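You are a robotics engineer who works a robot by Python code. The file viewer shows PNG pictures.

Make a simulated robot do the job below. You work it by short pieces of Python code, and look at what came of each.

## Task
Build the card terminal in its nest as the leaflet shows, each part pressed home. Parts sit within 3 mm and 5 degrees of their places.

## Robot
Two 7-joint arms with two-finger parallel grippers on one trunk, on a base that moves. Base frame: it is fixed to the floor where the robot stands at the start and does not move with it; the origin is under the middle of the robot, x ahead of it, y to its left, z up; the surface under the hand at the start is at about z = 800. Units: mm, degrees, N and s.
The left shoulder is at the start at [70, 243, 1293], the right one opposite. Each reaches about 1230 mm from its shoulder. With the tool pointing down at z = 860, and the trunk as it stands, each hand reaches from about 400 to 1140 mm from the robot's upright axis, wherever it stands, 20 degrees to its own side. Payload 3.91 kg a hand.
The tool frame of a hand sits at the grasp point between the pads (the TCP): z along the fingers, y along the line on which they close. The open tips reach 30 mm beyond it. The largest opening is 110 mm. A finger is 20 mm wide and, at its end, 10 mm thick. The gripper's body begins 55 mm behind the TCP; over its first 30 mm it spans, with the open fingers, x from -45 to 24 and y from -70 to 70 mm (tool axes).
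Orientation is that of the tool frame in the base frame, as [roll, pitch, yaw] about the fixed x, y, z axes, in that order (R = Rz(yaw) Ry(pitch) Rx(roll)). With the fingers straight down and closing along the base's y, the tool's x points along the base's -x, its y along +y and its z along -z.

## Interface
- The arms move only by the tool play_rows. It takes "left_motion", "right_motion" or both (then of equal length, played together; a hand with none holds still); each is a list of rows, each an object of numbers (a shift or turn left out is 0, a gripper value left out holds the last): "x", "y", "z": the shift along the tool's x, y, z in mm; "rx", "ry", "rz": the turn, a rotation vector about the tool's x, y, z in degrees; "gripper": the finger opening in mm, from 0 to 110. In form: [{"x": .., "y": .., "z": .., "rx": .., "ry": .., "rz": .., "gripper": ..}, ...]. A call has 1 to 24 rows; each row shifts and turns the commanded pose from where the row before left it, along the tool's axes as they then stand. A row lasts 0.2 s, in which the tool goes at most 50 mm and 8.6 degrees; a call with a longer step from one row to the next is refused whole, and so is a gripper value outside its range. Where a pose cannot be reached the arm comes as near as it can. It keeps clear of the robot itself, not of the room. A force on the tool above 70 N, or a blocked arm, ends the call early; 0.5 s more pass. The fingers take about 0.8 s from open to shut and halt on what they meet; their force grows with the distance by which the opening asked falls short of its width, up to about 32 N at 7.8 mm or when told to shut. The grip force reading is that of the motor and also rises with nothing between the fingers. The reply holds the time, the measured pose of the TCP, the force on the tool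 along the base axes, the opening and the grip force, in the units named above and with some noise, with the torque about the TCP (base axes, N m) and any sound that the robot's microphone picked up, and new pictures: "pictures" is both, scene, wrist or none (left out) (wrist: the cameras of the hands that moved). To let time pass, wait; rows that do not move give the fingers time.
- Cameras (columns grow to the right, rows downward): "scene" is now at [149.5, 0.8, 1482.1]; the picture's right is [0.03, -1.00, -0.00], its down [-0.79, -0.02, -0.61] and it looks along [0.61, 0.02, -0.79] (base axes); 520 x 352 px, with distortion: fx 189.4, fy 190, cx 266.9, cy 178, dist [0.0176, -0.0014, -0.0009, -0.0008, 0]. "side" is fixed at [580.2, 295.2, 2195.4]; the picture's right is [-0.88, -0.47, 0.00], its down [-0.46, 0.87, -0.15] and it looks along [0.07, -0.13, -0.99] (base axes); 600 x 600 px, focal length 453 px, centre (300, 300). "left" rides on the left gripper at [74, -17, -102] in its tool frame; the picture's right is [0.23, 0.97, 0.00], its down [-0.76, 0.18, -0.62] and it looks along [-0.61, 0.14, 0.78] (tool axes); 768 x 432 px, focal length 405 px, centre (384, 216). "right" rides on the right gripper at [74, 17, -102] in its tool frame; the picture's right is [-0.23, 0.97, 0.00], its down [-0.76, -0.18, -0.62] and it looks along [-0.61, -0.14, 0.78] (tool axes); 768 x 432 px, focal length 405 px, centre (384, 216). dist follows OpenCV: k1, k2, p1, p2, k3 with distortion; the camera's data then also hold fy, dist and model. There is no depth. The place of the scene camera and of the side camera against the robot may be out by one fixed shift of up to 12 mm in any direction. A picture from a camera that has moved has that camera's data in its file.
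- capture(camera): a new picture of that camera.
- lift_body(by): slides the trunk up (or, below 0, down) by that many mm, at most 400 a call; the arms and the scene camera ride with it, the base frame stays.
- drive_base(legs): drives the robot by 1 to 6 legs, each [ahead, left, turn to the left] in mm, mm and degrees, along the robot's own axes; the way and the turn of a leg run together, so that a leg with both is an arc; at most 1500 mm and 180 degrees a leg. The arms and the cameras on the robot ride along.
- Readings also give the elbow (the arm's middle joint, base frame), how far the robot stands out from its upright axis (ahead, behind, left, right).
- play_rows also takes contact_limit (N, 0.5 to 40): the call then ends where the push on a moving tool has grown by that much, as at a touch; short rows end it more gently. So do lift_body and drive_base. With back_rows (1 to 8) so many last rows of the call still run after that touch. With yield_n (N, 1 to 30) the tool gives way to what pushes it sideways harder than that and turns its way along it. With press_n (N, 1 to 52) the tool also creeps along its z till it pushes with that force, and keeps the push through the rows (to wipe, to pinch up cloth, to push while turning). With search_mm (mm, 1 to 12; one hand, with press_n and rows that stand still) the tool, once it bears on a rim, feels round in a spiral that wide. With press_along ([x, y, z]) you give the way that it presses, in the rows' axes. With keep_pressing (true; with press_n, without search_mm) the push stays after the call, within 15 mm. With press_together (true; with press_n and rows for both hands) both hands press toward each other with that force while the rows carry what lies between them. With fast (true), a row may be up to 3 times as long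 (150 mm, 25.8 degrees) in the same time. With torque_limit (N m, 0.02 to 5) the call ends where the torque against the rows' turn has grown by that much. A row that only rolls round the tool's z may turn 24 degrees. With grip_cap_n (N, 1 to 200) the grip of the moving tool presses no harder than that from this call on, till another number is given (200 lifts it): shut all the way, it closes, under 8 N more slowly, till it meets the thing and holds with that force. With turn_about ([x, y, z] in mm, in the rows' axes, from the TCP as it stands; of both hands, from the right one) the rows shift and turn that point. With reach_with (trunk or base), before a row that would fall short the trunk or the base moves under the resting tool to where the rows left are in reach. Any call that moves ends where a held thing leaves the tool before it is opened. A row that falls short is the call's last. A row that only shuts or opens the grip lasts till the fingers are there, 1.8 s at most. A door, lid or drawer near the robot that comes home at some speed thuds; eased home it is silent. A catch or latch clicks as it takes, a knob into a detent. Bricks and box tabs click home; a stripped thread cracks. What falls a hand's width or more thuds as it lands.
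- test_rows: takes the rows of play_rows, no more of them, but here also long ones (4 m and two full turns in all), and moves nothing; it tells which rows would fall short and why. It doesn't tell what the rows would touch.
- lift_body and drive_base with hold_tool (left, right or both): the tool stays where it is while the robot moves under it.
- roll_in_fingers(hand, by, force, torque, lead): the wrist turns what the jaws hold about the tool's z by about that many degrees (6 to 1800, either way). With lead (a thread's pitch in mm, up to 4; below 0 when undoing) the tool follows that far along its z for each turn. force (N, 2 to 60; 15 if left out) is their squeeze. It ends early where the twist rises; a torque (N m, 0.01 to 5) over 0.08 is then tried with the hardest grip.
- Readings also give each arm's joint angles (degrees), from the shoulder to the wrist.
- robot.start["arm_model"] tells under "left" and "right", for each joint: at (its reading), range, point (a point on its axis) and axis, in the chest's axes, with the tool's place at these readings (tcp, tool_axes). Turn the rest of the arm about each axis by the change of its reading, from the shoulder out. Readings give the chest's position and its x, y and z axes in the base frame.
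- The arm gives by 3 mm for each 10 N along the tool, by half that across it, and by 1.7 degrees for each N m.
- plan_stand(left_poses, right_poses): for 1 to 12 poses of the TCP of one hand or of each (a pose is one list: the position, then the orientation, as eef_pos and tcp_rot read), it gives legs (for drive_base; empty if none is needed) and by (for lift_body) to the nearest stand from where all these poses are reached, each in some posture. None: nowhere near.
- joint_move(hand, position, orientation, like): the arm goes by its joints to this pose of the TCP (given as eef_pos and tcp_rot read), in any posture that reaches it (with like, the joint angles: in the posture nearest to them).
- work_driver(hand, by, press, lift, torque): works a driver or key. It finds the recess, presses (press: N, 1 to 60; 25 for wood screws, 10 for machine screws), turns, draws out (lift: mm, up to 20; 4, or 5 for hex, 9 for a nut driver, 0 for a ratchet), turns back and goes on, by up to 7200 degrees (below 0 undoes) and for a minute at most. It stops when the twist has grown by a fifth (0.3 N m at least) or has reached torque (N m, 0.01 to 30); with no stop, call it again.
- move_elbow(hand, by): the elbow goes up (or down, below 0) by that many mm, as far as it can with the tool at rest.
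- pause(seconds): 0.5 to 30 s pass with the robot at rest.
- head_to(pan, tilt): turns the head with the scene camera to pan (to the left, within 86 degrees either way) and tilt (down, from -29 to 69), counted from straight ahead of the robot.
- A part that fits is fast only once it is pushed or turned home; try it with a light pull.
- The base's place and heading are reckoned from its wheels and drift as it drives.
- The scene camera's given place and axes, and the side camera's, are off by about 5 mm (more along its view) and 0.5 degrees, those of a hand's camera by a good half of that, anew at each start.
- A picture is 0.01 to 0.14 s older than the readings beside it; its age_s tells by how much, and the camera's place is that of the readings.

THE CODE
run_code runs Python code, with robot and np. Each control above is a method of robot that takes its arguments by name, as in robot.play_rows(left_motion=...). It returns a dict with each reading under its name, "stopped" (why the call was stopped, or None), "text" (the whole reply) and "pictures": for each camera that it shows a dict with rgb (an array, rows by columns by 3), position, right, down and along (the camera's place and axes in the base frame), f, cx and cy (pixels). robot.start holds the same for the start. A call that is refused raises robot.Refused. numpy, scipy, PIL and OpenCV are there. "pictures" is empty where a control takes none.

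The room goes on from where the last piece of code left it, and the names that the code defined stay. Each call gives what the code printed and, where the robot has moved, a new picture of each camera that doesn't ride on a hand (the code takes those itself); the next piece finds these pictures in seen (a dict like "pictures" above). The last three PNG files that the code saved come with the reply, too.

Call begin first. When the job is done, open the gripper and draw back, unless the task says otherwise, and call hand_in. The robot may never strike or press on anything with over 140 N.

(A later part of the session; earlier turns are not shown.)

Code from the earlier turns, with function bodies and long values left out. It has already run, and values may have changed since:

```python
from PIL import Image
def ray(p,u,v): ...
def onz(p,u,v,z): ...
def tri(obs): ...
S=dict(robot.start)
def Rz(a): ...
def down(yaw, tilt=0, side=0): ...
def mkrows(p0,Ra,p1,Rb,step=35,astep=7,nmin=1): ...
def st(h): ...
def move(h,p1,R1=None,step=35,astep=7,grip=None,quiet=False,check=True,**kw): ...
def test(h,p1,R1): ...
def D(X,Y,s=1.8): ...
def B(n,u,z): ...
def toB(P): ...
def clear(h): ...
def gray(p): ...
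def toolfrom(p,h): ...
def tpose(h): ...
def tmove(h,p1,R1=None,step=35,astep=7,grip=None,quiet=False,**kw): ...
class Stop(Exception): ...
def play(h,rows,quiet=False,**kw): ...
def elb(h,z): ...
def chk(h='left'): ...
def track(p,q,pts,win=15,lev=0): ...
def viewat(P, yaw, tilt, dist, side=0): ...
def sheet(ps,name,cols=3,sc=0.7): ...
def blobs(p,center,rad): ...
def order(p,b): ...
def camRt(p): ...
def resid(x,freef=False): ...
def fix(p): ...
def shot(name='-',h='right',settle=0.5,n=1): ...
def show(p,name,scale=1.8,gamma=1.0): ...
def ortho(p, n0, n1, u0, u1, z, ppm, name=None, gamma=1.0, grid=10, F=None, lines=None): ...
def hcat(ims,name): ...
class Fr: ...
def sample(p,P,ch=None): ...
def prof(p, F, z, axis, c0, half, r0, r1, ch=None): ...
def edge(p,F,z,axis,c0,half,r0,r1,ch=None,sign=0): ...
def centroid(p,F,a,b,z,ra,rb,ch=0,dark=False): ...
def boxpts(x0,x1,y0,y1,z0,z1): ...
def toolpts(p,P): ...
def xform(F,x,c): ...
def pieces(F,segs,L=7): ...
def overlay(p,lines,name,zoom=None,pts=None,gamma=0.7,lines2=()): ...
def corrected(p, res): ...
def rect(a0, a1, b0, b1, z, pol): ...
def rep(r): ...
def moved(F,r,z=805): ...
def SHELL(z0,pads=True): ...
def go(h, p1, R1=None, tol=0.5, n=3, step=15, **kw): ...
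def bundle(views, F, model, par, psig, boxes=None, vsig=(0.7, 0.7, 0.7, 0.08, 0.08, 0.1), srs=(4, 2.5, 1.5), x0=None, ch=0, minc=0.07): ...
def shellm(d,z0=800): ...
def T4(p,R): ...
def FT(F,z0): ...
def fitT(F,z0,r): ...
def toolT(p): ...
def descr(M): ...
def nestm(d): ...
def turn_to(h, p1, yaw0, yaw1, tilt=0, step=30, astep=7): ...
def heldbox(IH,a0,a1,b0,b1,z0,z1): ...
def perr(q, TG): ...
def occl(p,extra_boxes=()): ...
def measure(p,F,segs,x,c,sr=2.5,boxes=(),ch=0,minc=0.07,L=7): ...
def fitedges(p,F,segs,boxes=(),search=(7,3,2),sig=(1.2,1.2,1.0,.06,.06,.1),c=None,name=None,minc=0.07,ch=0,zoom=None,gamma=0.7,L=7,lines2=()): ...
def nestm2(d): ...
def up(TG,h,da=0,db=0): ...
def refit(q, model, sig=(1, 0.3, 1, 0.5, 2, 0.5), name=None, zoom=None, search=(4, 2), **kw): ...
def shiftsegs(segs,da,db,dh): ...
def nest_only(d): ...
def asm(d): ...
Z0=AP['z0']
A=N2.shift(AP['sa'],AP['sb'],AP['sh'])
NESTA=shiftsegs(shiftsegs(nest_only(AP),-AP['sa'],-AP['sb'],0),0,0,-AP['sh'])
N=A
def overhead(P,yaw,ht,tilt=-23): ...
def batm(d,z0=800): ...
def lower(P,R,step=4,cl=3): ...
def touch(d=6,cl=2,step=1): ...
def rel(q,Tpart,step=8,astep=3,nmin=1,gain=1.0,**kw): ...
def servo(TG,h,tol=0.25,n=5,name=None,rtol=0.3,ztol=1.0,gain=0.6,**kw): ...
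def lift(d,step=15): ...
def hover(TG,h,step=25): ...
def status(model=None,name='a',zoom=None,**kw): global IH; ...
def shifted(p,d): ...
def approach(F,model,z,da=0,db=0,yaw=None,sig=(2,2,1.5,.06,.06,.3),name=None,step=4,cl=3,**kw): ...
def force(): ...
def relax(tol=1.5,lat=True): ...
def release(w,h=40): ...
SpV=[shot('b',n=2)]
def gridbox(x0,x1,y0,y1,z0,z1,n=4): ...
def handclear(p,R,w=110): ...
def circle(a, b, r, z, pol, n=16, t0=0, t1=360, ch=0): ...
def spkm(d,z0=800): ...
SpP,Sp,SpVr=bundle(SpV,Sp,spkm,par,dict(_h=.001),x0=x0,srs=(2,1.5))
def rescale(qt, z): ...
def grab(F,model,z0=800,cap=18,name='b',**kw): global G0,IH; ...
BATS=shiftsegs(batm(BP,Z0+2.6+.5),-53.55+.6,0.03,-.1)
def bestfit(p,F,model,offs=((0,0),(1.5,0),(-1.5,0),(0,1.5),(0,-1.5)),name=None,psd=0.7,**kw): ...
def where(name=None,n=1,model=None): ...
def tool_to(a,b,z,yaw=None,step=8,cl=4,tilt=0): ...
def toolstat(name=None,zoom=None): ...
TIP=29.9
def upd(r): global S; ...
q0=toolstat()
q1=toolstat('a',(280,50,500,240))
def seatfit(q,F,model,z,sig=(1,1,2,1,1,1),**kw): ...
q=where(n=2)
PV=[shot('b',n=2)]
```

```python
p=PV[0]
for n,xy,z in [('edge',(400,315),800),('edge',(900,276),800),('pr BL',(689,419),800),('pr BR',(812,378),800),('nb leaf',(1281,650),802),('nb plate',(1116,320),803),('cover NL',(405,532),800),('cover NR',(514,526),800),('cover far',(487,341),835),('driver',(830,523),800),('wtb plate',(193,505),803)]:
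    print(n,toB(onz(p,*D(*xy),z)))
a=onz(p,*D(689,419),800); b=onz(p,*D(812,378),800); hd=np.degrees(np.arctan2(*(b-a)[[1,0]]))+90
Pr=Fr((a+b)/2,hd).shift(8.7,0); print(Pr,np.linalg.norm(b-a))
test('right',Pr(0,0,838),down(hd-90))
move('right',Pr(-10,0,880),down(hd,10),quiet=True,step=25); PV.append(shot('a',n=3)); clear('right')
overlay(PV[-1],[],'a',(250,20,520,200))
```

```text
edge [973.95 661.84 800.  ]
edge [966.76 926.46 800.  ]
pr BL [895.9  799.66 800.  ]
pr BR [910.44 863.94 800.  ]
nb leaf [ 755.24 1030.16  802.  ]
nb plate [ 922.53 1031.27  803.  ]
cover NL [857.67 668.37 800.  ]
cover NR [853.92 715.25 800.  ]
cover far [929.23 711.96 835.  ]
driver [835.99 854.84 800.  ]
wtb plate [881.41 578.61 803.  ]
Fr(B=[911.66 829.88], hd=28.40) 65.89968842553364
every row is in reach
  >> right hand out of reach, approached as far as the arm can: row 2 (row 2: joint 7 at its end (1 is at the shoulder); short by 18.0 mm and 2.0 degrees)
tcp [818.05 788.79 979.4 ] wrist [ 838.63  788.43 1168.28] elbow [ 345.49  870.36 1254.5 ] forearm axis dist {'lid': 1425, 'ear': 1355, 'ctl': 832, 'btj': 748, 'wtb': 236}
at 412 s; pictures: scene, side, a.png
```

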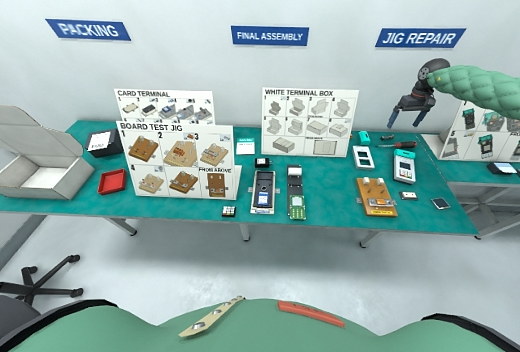

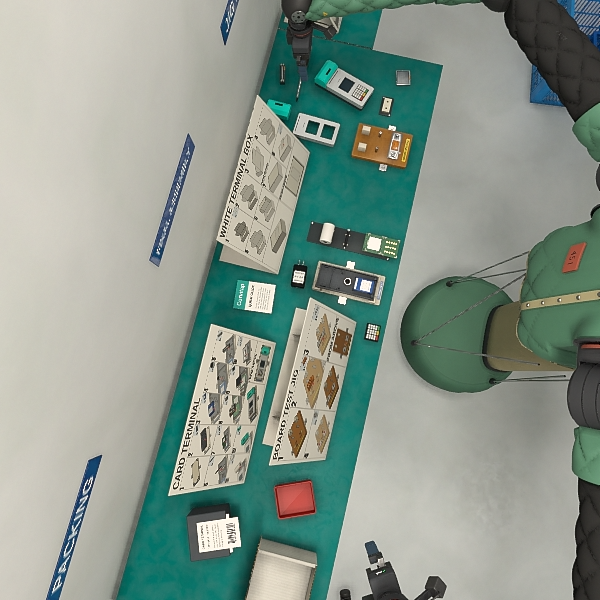

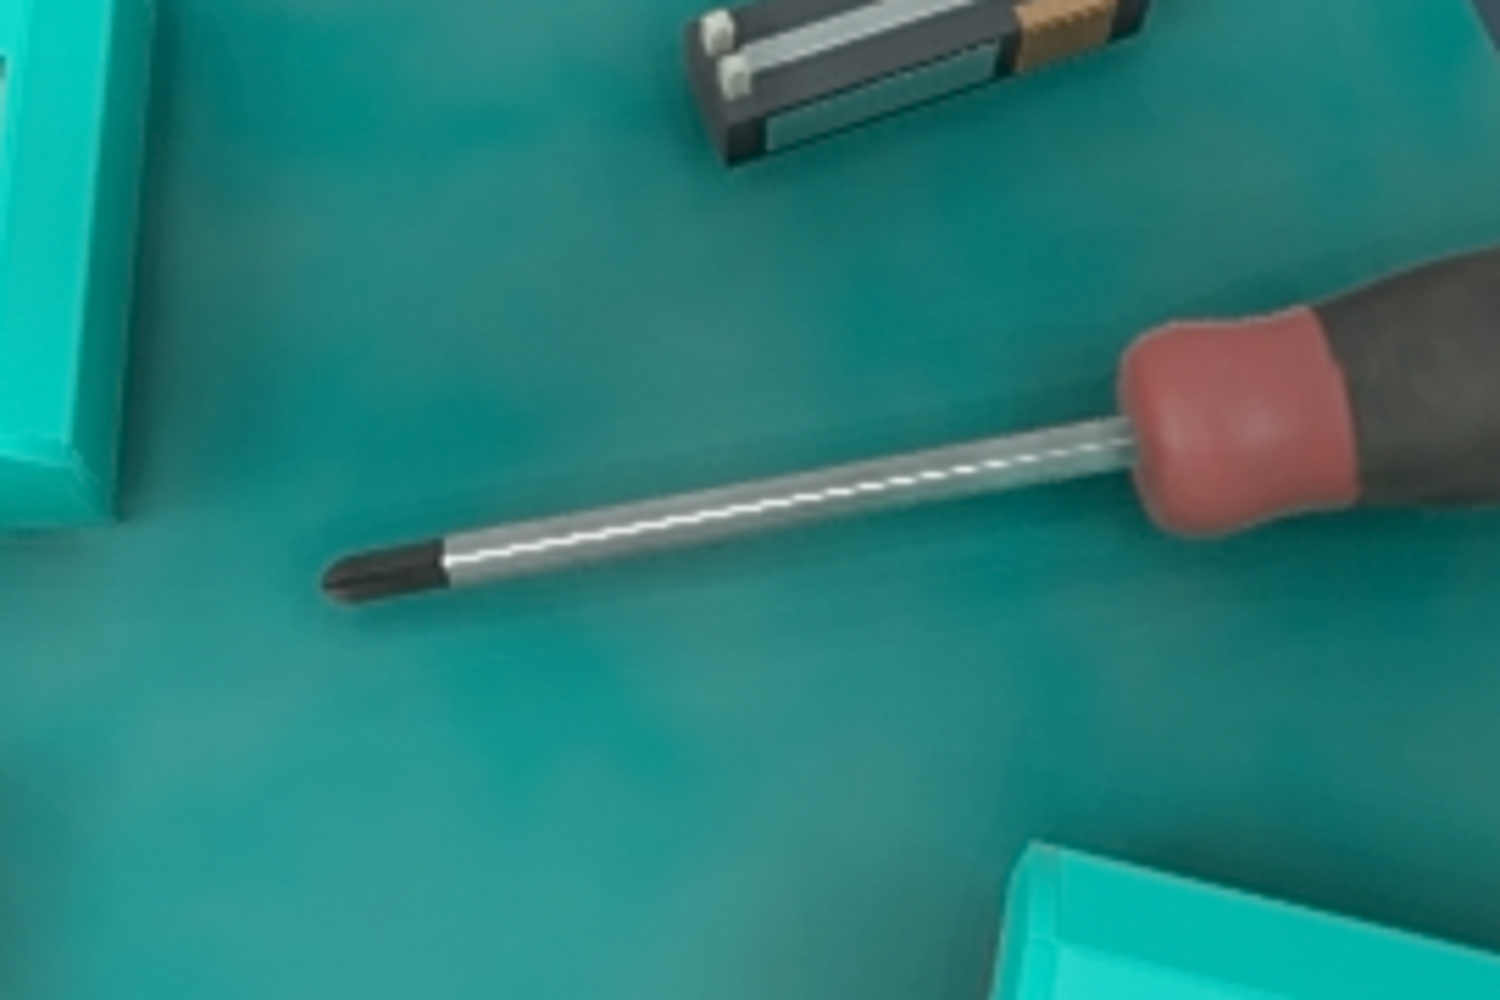

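```python
p=PV[0]
for xy in [(70,335),(1240,157),(1345,0)]:
    o,d=ray(p,*D(*xy)); o=p['tR'].T@(o-p['tp']); d=p['tR'].T@d; print(o+d*(-55-o[2])/d[2], o+d*(24-o[0])/d[0])
WV=[]
move('right',B(720,760,1130),down(5,45),quiet=True); WV.append(shot('a')); print(S['right_joint angles'])
move('right',B(720,900,1130),down(5,45),quiet=True); WV.append(shot('b')); print(S['right_joint angles'])
```

```text
[ 20.47  59.78 -55.  ] [ 24.    57.01 -58.07]
[ 20.43 -58.84 -55.  ] [ 24.  -53.9 -58.1]
[  -9.63 -100.07  -55.  ] [ 24.   -53.64 -73.85]
[81.7, 80.4, -84.3, 113.0, -127.2, 57.1, -126.4]
[79.6, 85.0, -82.1, 102.0, -116.8, 48.8, -143.0]
at 417 s; pictures: scene, side, a.png, b.png
```

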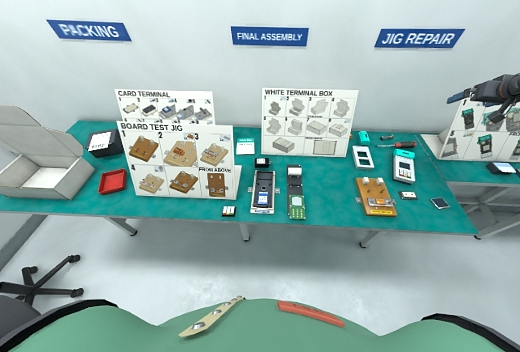

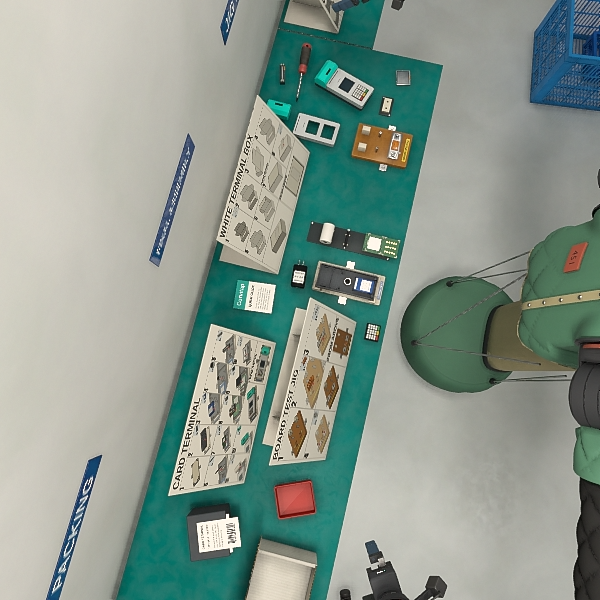

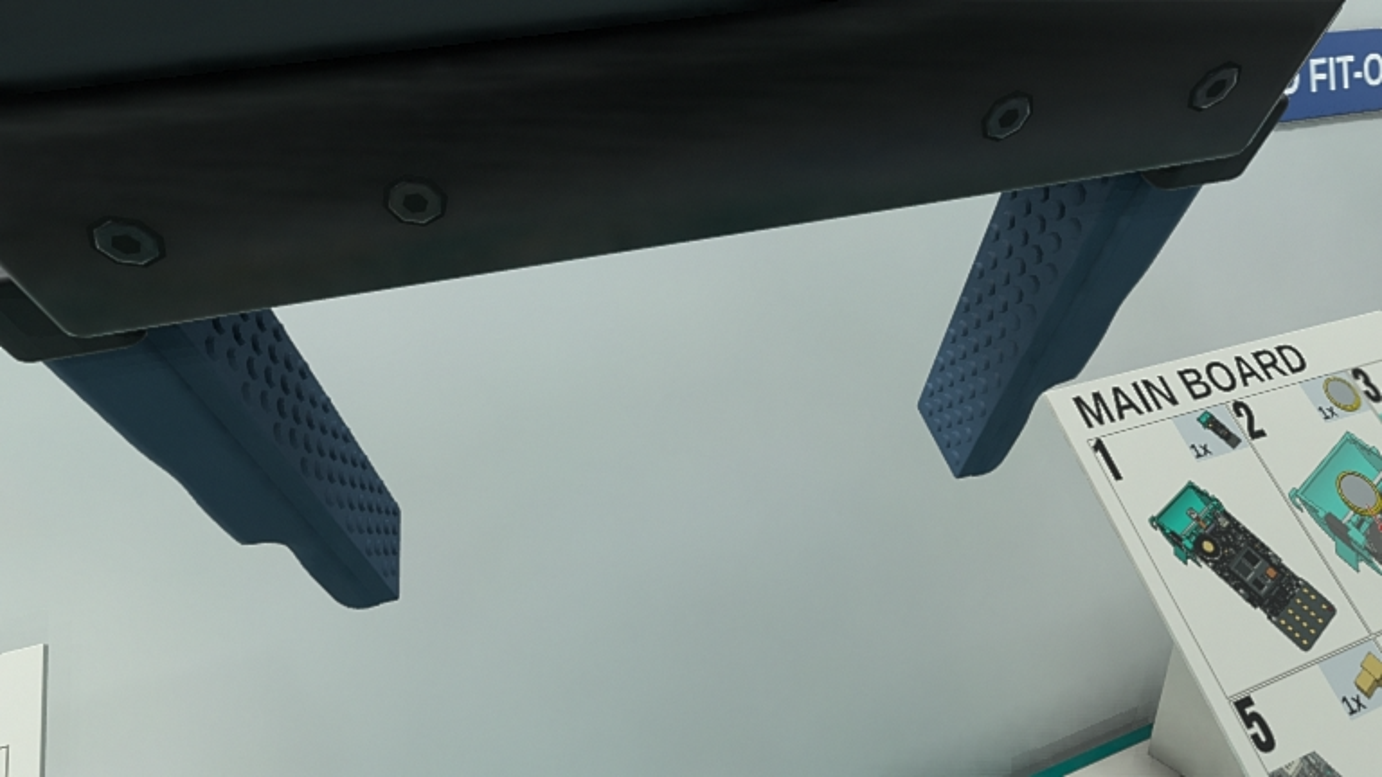

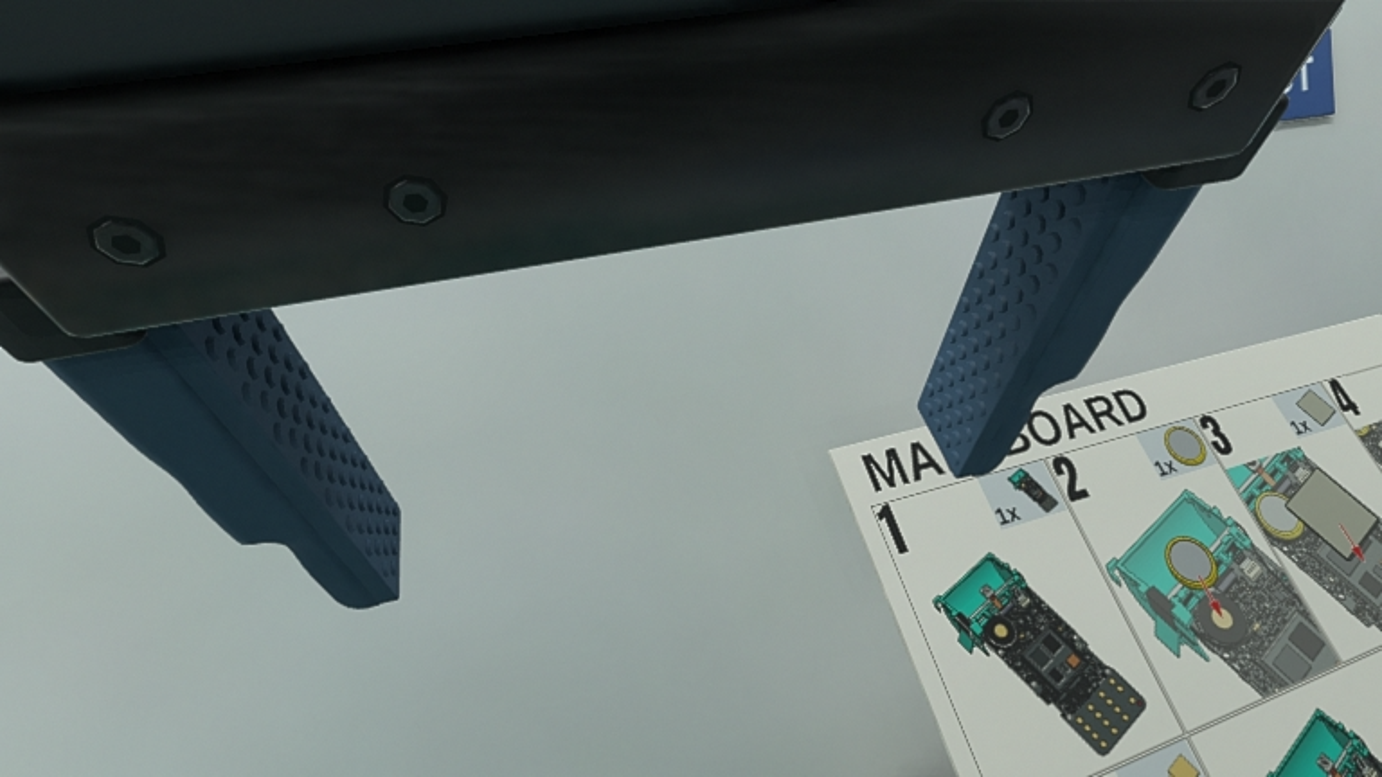

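```python
WV=[]
move('right',B(740,900,1250),down(22,62),quiet=True); WV.append(shot('a'))
move('right',B(740,740,1250),down(22,62),quiet=True); WV.append(shot('b')); print(S['right_joint angles'])
```

```text
[83.2, 82.4, -77.7, 113.2, -121.8, 40.1, -142.1]
at 421 s; pictures: scene, side, a.png, b.png
```

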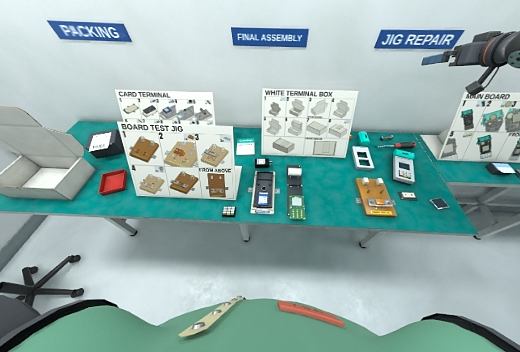

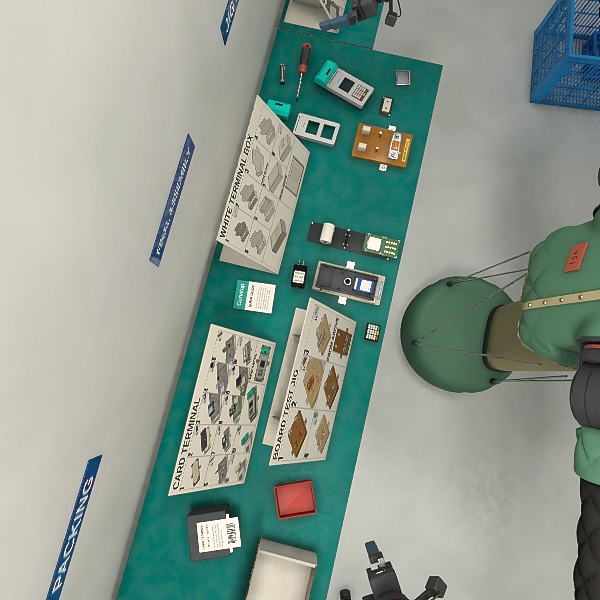

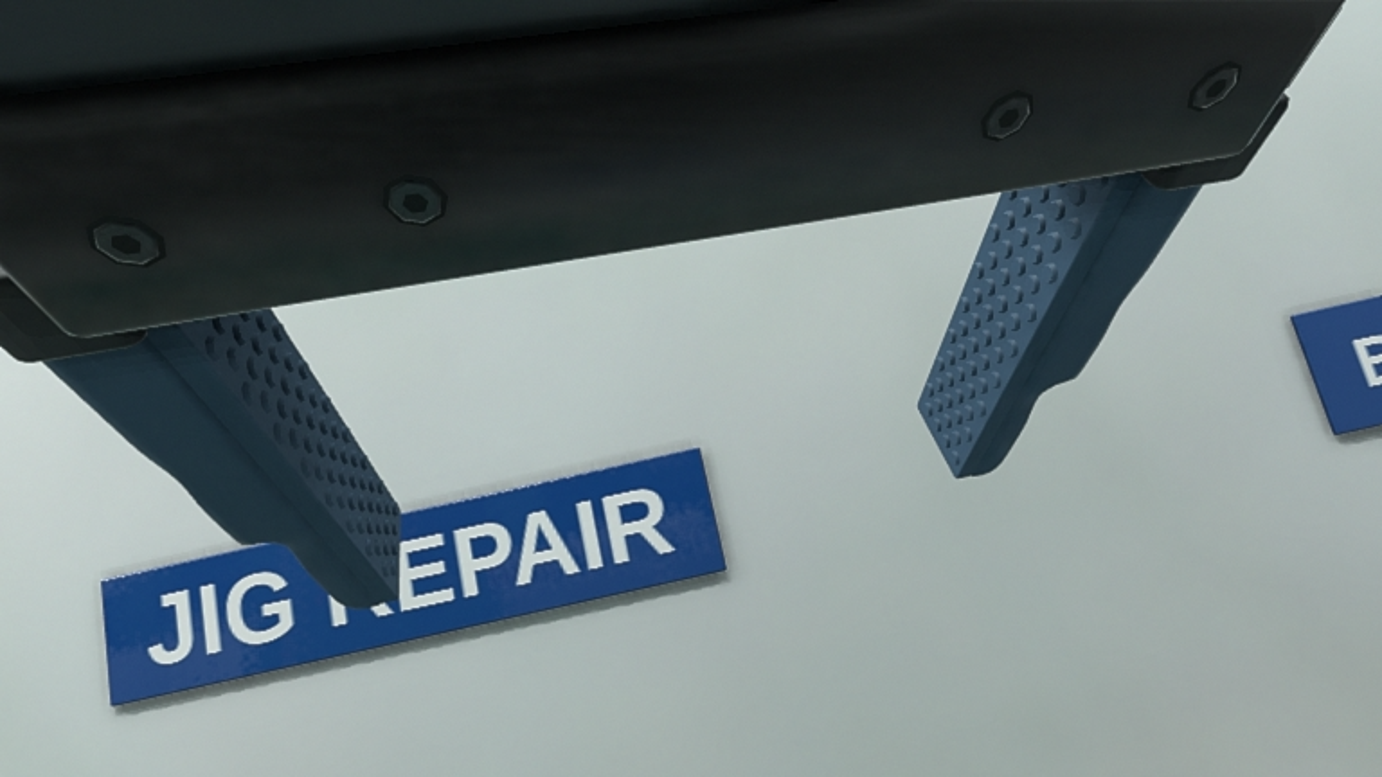

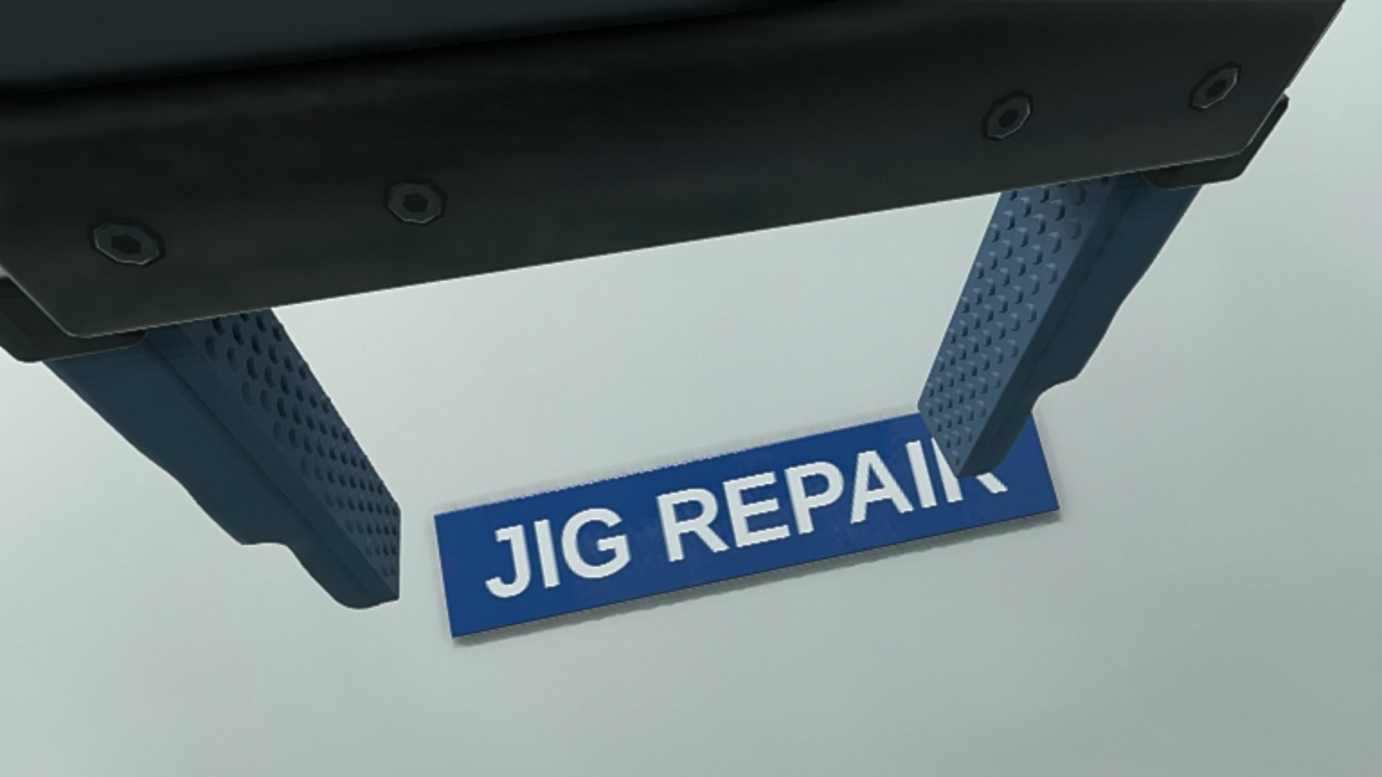

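```python
for a,b in [((101,579),(434,516)),((110,705),(452,637)),((726,570),(1059,509))]:
    X,e=tri([(WV[0],*D(*a)),(WV[1],*D(*b))]); print(toB(X),e)
X,e=tri([(SpV[0],*D(1141,173)),(SpV[2],*D(1100,175))])
move('right',B(760,760,1050),down(10,10),quiet=True); print(S['right_joint angles'])
for yaw,tilt in [(28.4,15),(28.4,25),(-61.6,0)]:
    print(yaw,tilt); test('right',Pr(0,0,838),down(yaw,tilt))
```

```text
[ 979.07  610.67 1260.8 ] [0.4831254213921729, 0.4831254213919057]
[ 977.62  611.66 1202.3 ] [0.11024691566823842, 0.11024691566854854]
[ 969.54  907.83 1203.03] [0.3302638928593496, 0.3302638928596579]
[80.6, 67.6, -83.3, 92.9, -99.0, 79.5, -149.0]
28.4 15
right hand would fall short: row 2, 3 (row 2: joint 7 at its end (1 is at the shoulder); short by 12.0 mm and 1.0 degrees; another posture of the arm reaches the last pose; with reach_with the robot looks for a place from which the rows are in reach)
28.4 25
right hand would fall short: row 3 (row 3: joint 7 at its end (1 is at the shoulder); short by 93.0 mm and 8.0 degrees; another posture of the arm reaches the last pose; with reach_with the robot looks for a place from which the rows are in reach)
-61.6 0
every row is in reach
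at 424 s; pictures: scene, side
```

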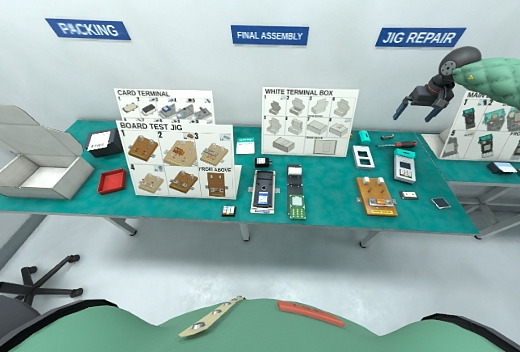

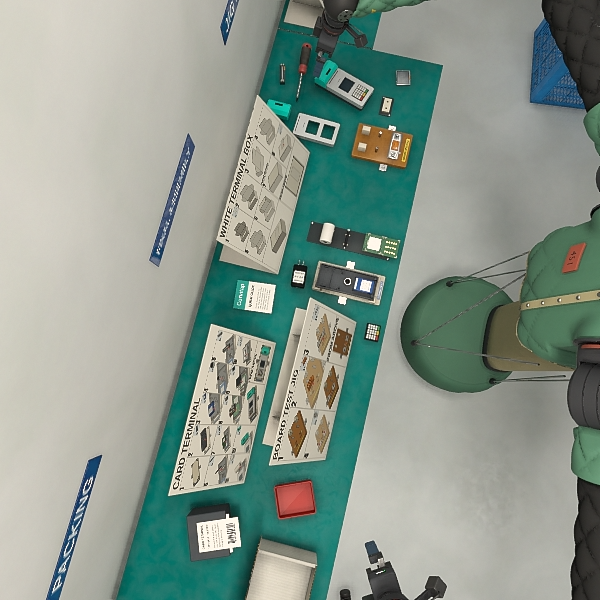

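```python
turn_to('right',B(870,825,960),10,-76,tilt=0)
move('right',B(895,828,885),down(-76),quiet=True,step=15,grip=46); clear('right')
PV=[shot('a',n=3)]
ortho(PV[0],820,970,770,900,812,7,'b',gamma=.7); print(toB(PV[0]['position']))
```

```text
turn_to [872.12 823.37 960.  ] [78.1, 51.9, -84.7, 59.6, -94.3, 82.3, -81.8]
tcp [892.9  828.89 884.4 ] wrist [ 892.57  828.88 1074.4 ] elbow [ 393.21  813.85 1187.7 ] forearm axis dist {'lid': 1446, 'ear': 1373, 'ctl': 864, 'btj': 755, 'wtb': 243}
[913.5  755.45 988.41]
at 430 s; pictures: scene, side, a.png, b.png
```

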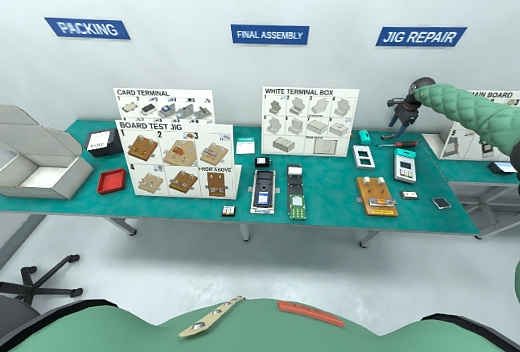

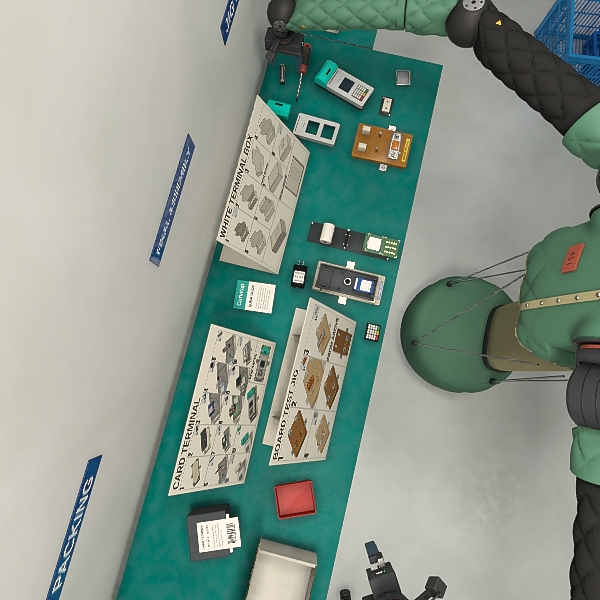

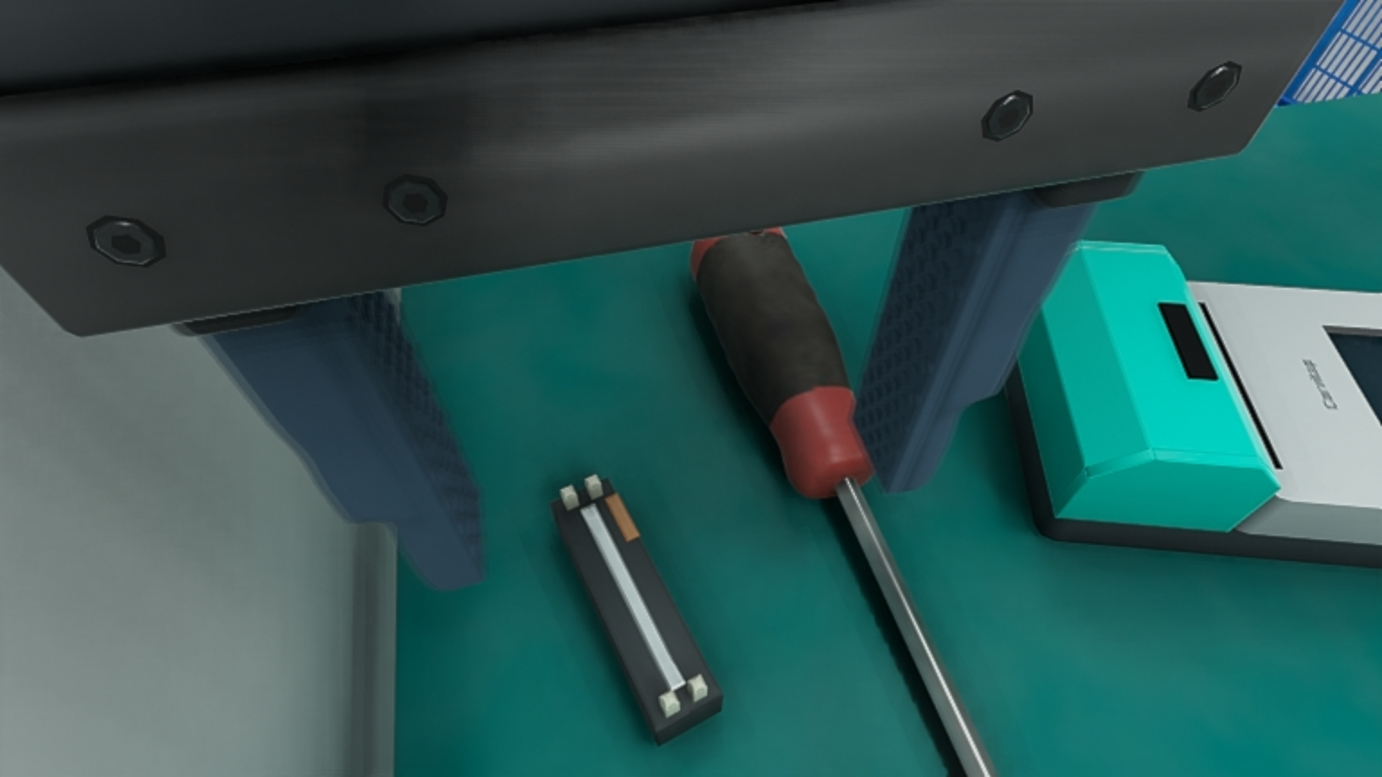

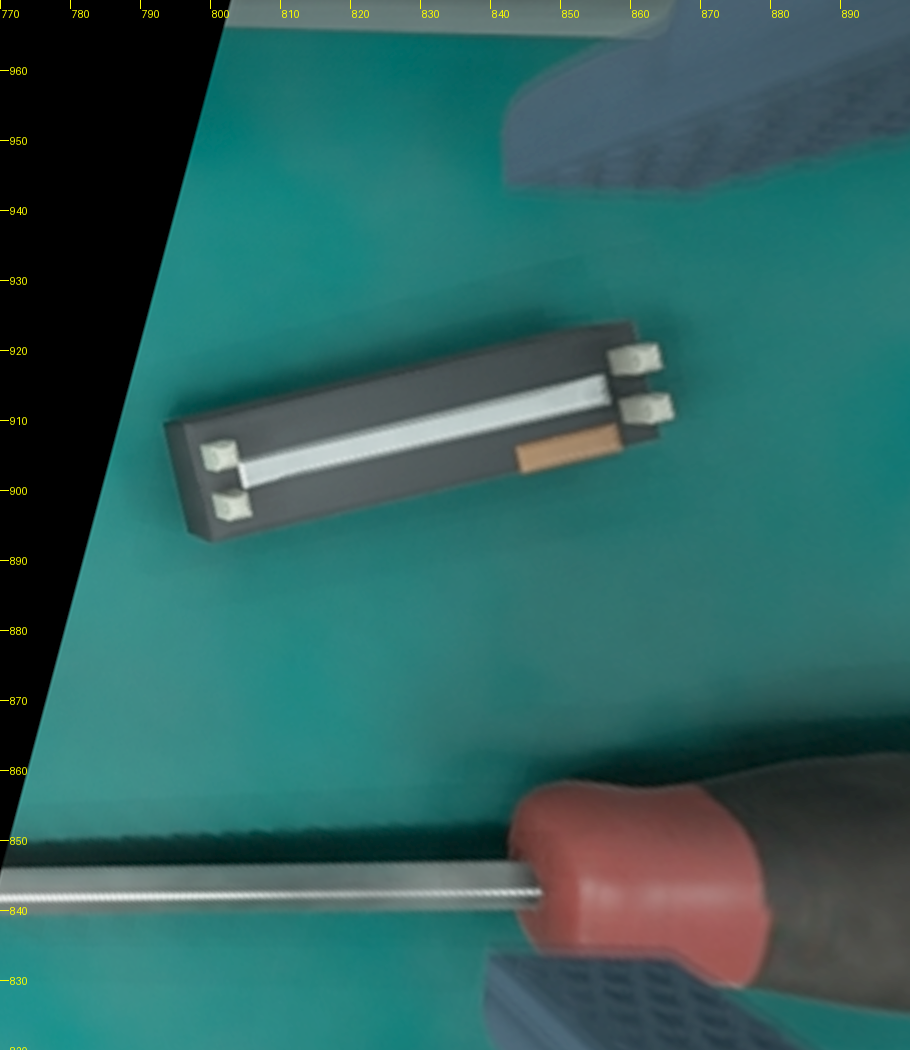

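```python
play('right',[dict(gripper=42)],grip_cap_n=16)
tmove('right',B(903.5,829,852),down(-74),step=8,contact_limit=3)
p=shot('a'); 
tmove('right',B(903.5,829,833),down(-74),step=4,contact_limit=3)
p=shot('b'); st('right'); clear('right')
```

```text
right t 432.8 pos [1082.9, -555.8, 886.2] rot [-179.8, -0.1, 104.0] F [-0.3, 0.6, -0.5] M [-0.02, -0.01, -0.02] w 42.8 gf 0.0 stop None
right t 434.7 pos [1094.0, -554.2, 849.8] rot [-180.0, -0.4, 106.0] F [0.1, -0.2, 0.0] M [0.05, -0.05, 0.02] w 42.8 gf 0.1 stop None
   true [1094.2  -554.83  851.8 ] B [903.82 829.59 851.8 ] err [ 0.47 -0.48 -0.2 ] rot err [ 0.22  0.09 -0.  ]
right t 436.6 pos [1093.4, -552.2, 831.1] rot [-179.9, 0.1, 106.0] F [0.4, 0.2, 0.5] M [0.0, -0.01, 0.0] w 42.8 gf 0.1 stop None
   true [1095.54 -552.59  832.27] B [905.71 827.79 832.27] err [ 1.81  1.76 -0.73] rot err [-0.21  0.06 -0.01]
right t 437.1 pos [1093.3, -552.5, 831.4] rot [-179.9, 0.1, 106.0] F [0.0, -0.4, 0.5] M [0.02, 0.0, -0.01] w 42.8 gf 0.1 stop None
tcp [903.58 827.1  831.4 ] wrist [ 903.91  826.77 1021.4 ] elbow [ 418.54  781.69 1161.9 ] forearm axis dist {'lid': 1423, 'ear': 1350, 'ctl': 855, 'btj': 732, 'wtb': 237}
at 437 s; pictures: scene, side, a.png, b.png
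```

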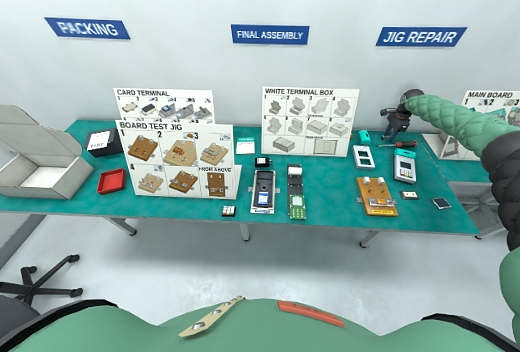

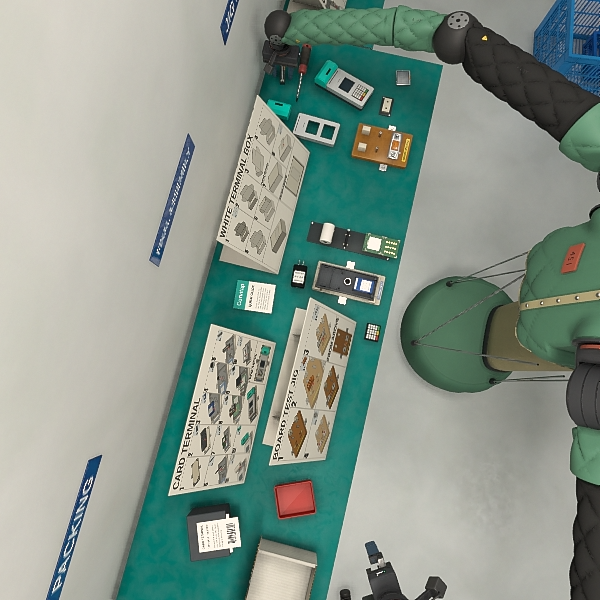

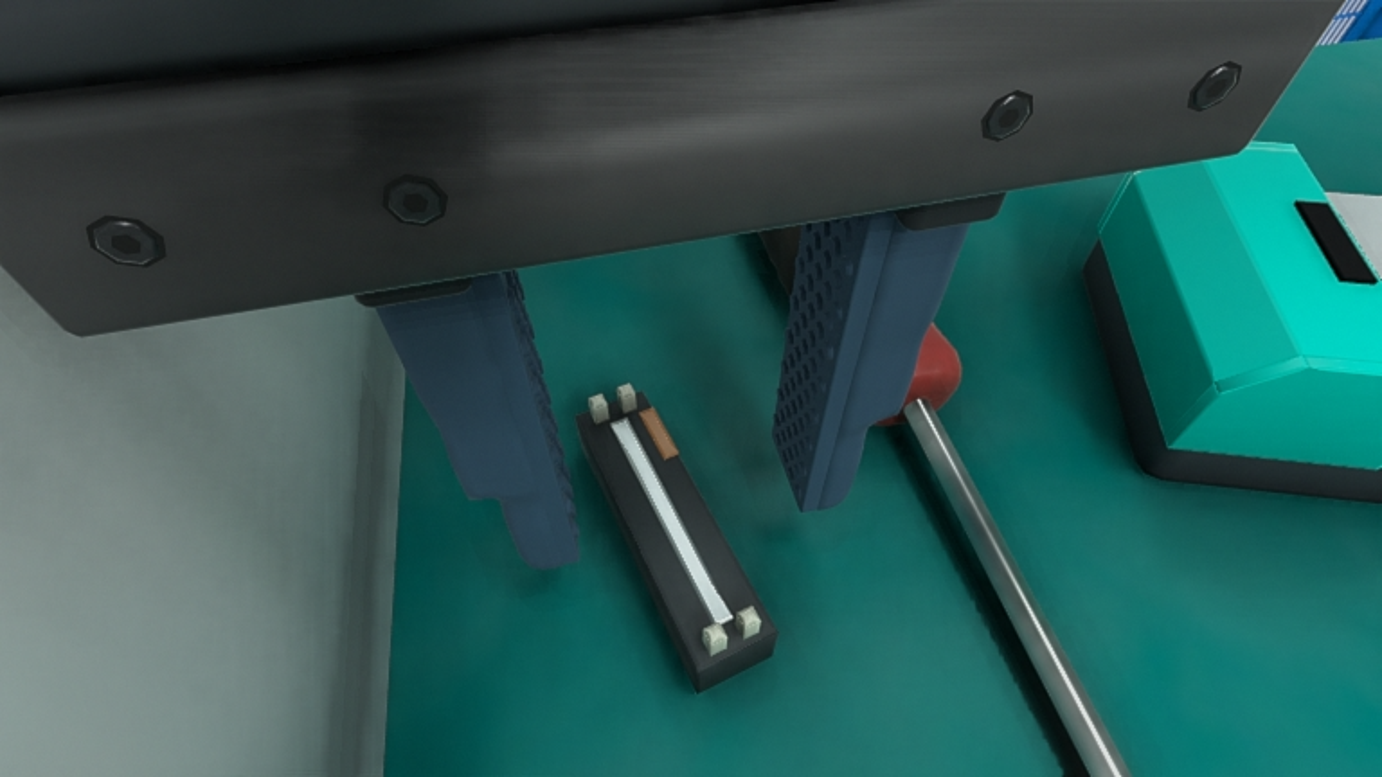

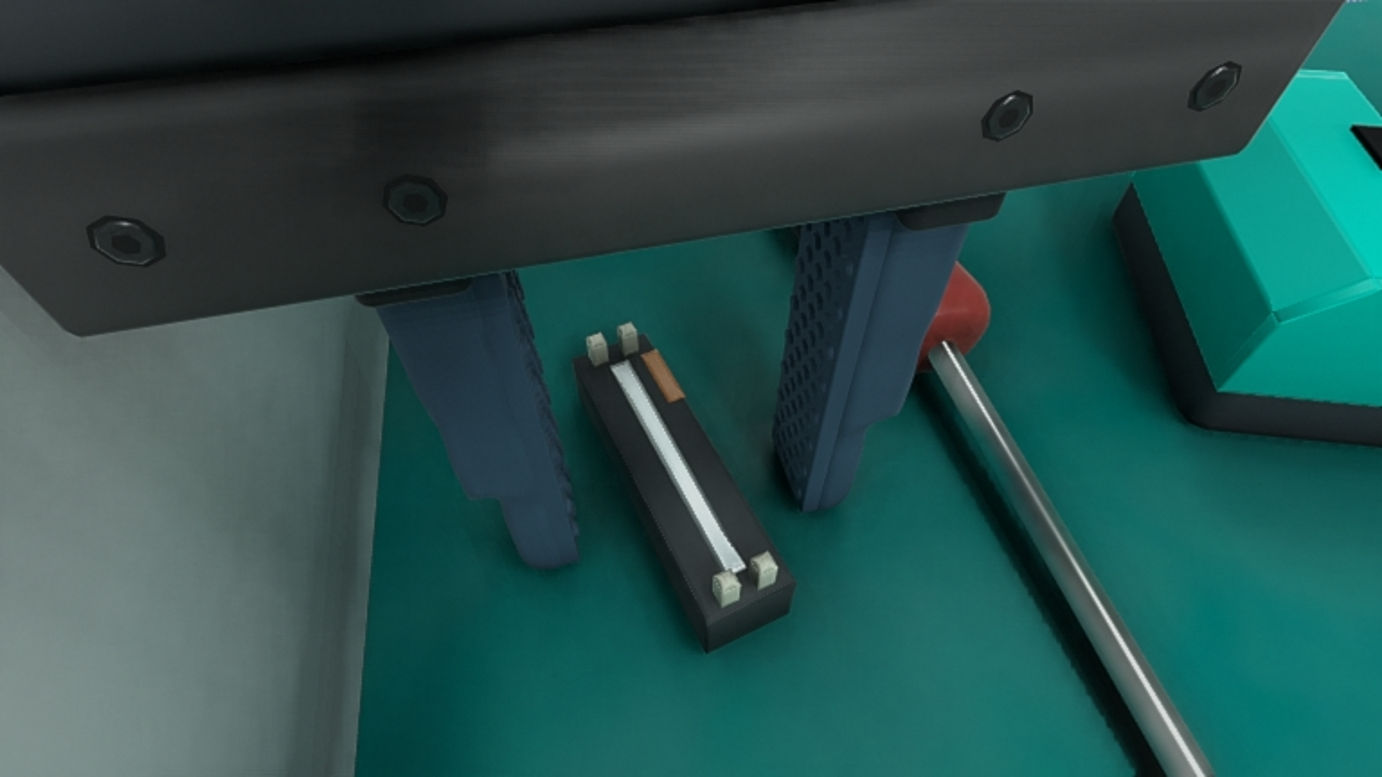

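```python
PV+= [p]
play('right',[dict(gripper=0)],grip_cap_n=14)
G0=shot('a',n=2)
lift(8,4); p=shot('b'); st('right')
```

```text
right t 439.1 pos [1094.5, -551.9, 831.5] rot [-179.8, 0.1, 106.0] F [0.4, -0.6, 0.7] M [-0.01, 0.0, 0.0] w 16.4 gf 11.4 stop None
right t 441.0 pos [1094.2, -553.6, 840.3] rot [-179.8, 0.1, 106.0] F [0.3, -0.3, -0.2] M [0.02, 0.03, 0.02] w 16.4 gf 11.8 stop None
at 441 s; pictures: scene, side, a.png, b.png
```

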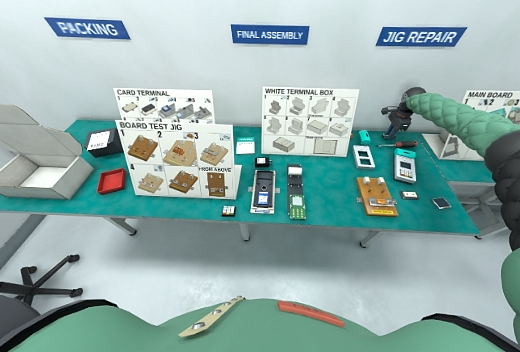

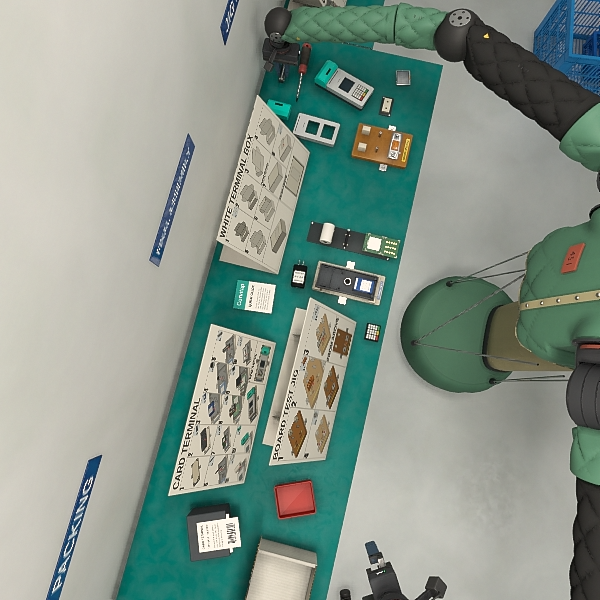

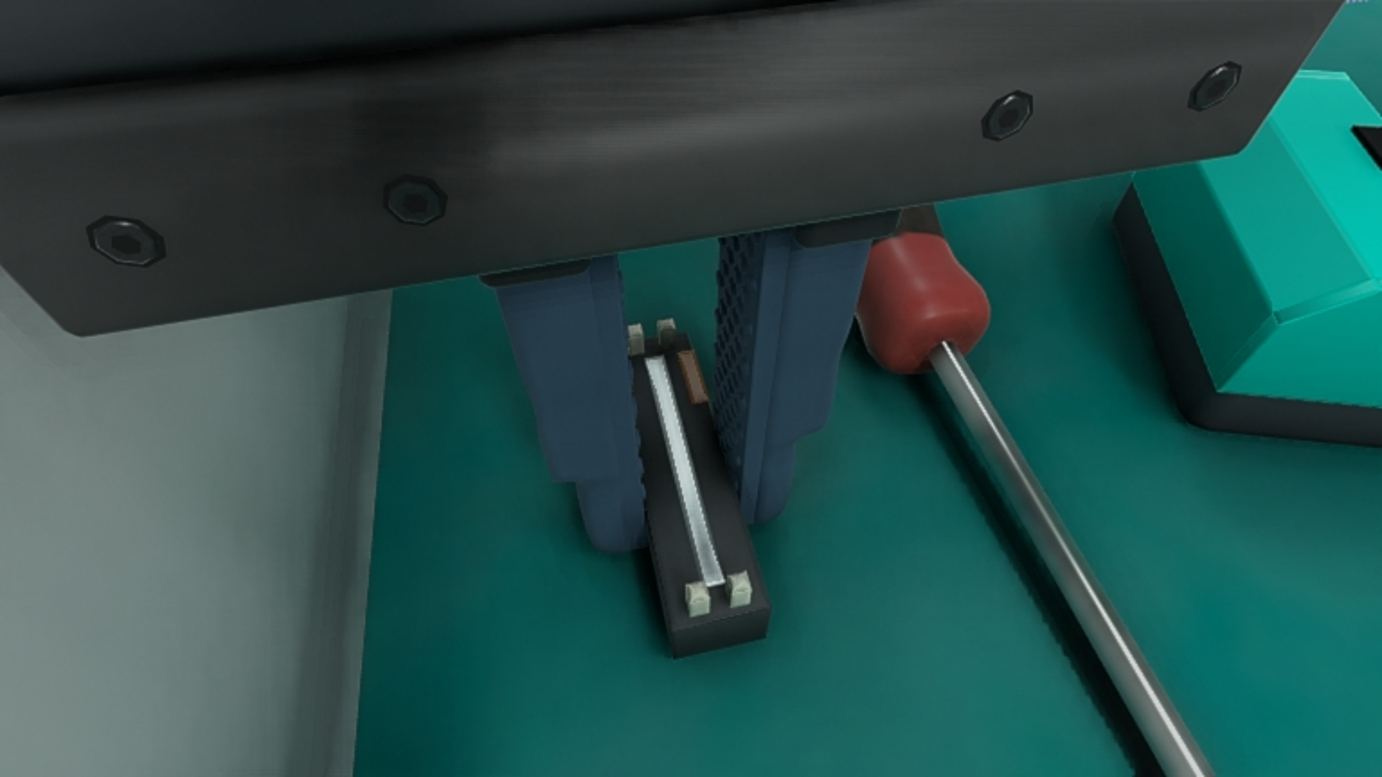

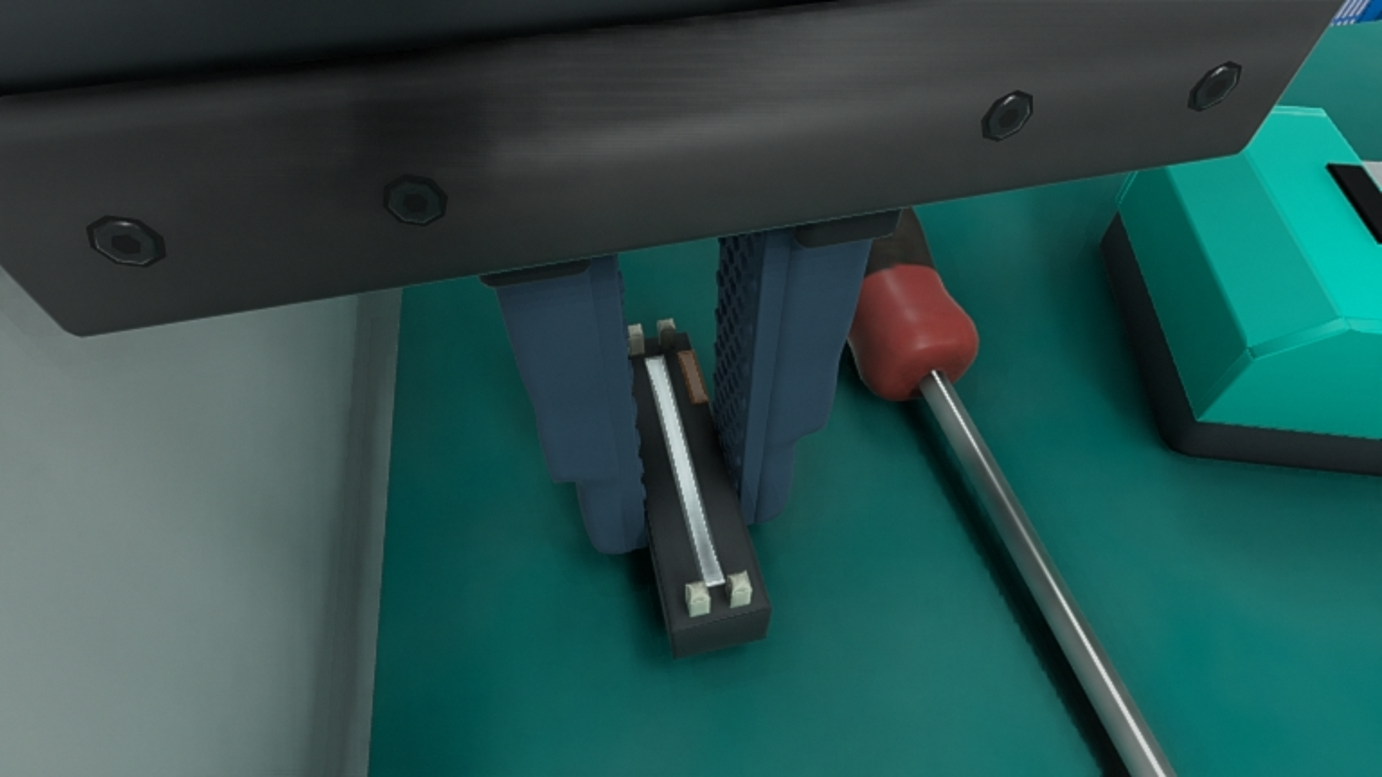

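```python
move('right',B(890,828,890),step=15,quiet=True)
move('right',B(800,800,940),down(-76),step=25,quiet=True)
move('right',B(600,620,940),down(-76),step=30,quiet=True)
move('right',B(580,450,900),down(-76),step=30,quiet=True)
move('right',B(580,450,842),down(-76),step=15,quiet=True)
touch(16,3,1.5)
release(50,40)
Pr=Fr(B(580,451,0),14)
play('right',[dict(gripper=90)],quiet=True)
PV=[shot(n=2)]
p,R=overhead(Pr(0,0,812),-76,175); move('right',p,R,quiet=True); PV.append(shot(n=3))
move('right',Pr(-15,0,865),down(14,25),quiet=True,astep=8); PV.append(shot('b',n=3))
p,R=overhead(Pr(0,0,812),14,175); move('right',p,R,quiet=True); PV.append(shot(n=3))
move('right',Pr(0,-25,865),down(-76,25),quiet=True,astep=8); PV.append(shot(n=3))
def vcat(ims,name):
    H=sum(i.height for i in ims)+4*len(ims); W=max(i.width for i in ims); I=Image.new('RGB',(W,H),(255,255,255)); y=0
    for i in ims: I.paste(i,(0,y)); y+=i.height+4
    I.save(name+'.png')
vcat([ortho(PV[i],-16,16,-42,42,812,14,F=Pr,grid=5,gamma=.7) for i in(1,3)],'a'); print([Pr.inv(p['position']) for p in PV])
overlay(PV[2],[],'b',(250,40,520,190)); overlay(PV[4],[],'c',(280,20,500,200))
```

```text
>> stopped in row 6 (right hand): the force on the tool changed by as much as was asked; the commanded pose now lies on the row's line, as far along as the tool got
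touch True F [0.9, 1.1, 1.4]
relax [ 0.4 -0.2  0.5] 0
right t 453.8 pos [681.4, -278.8, 832.1] rot [-180.0, 0.1, 104.3] F [-0.2, -0.3, 0.7] M [-0.01, 0.01, 0.02] w 50.4 gf 0.0 stop None
[array([ 19.48, -74.31, 976.17]), array([ -1.55,   0.39, 988.05]), array([-126.99,  -16.94,  926.98]), array([ -1.03,  -1.49, 989.35]), array([  17.48, -134.16,  926.38])]
at 468 s; pictures: scene, side, a.png, b.png, c.png
```

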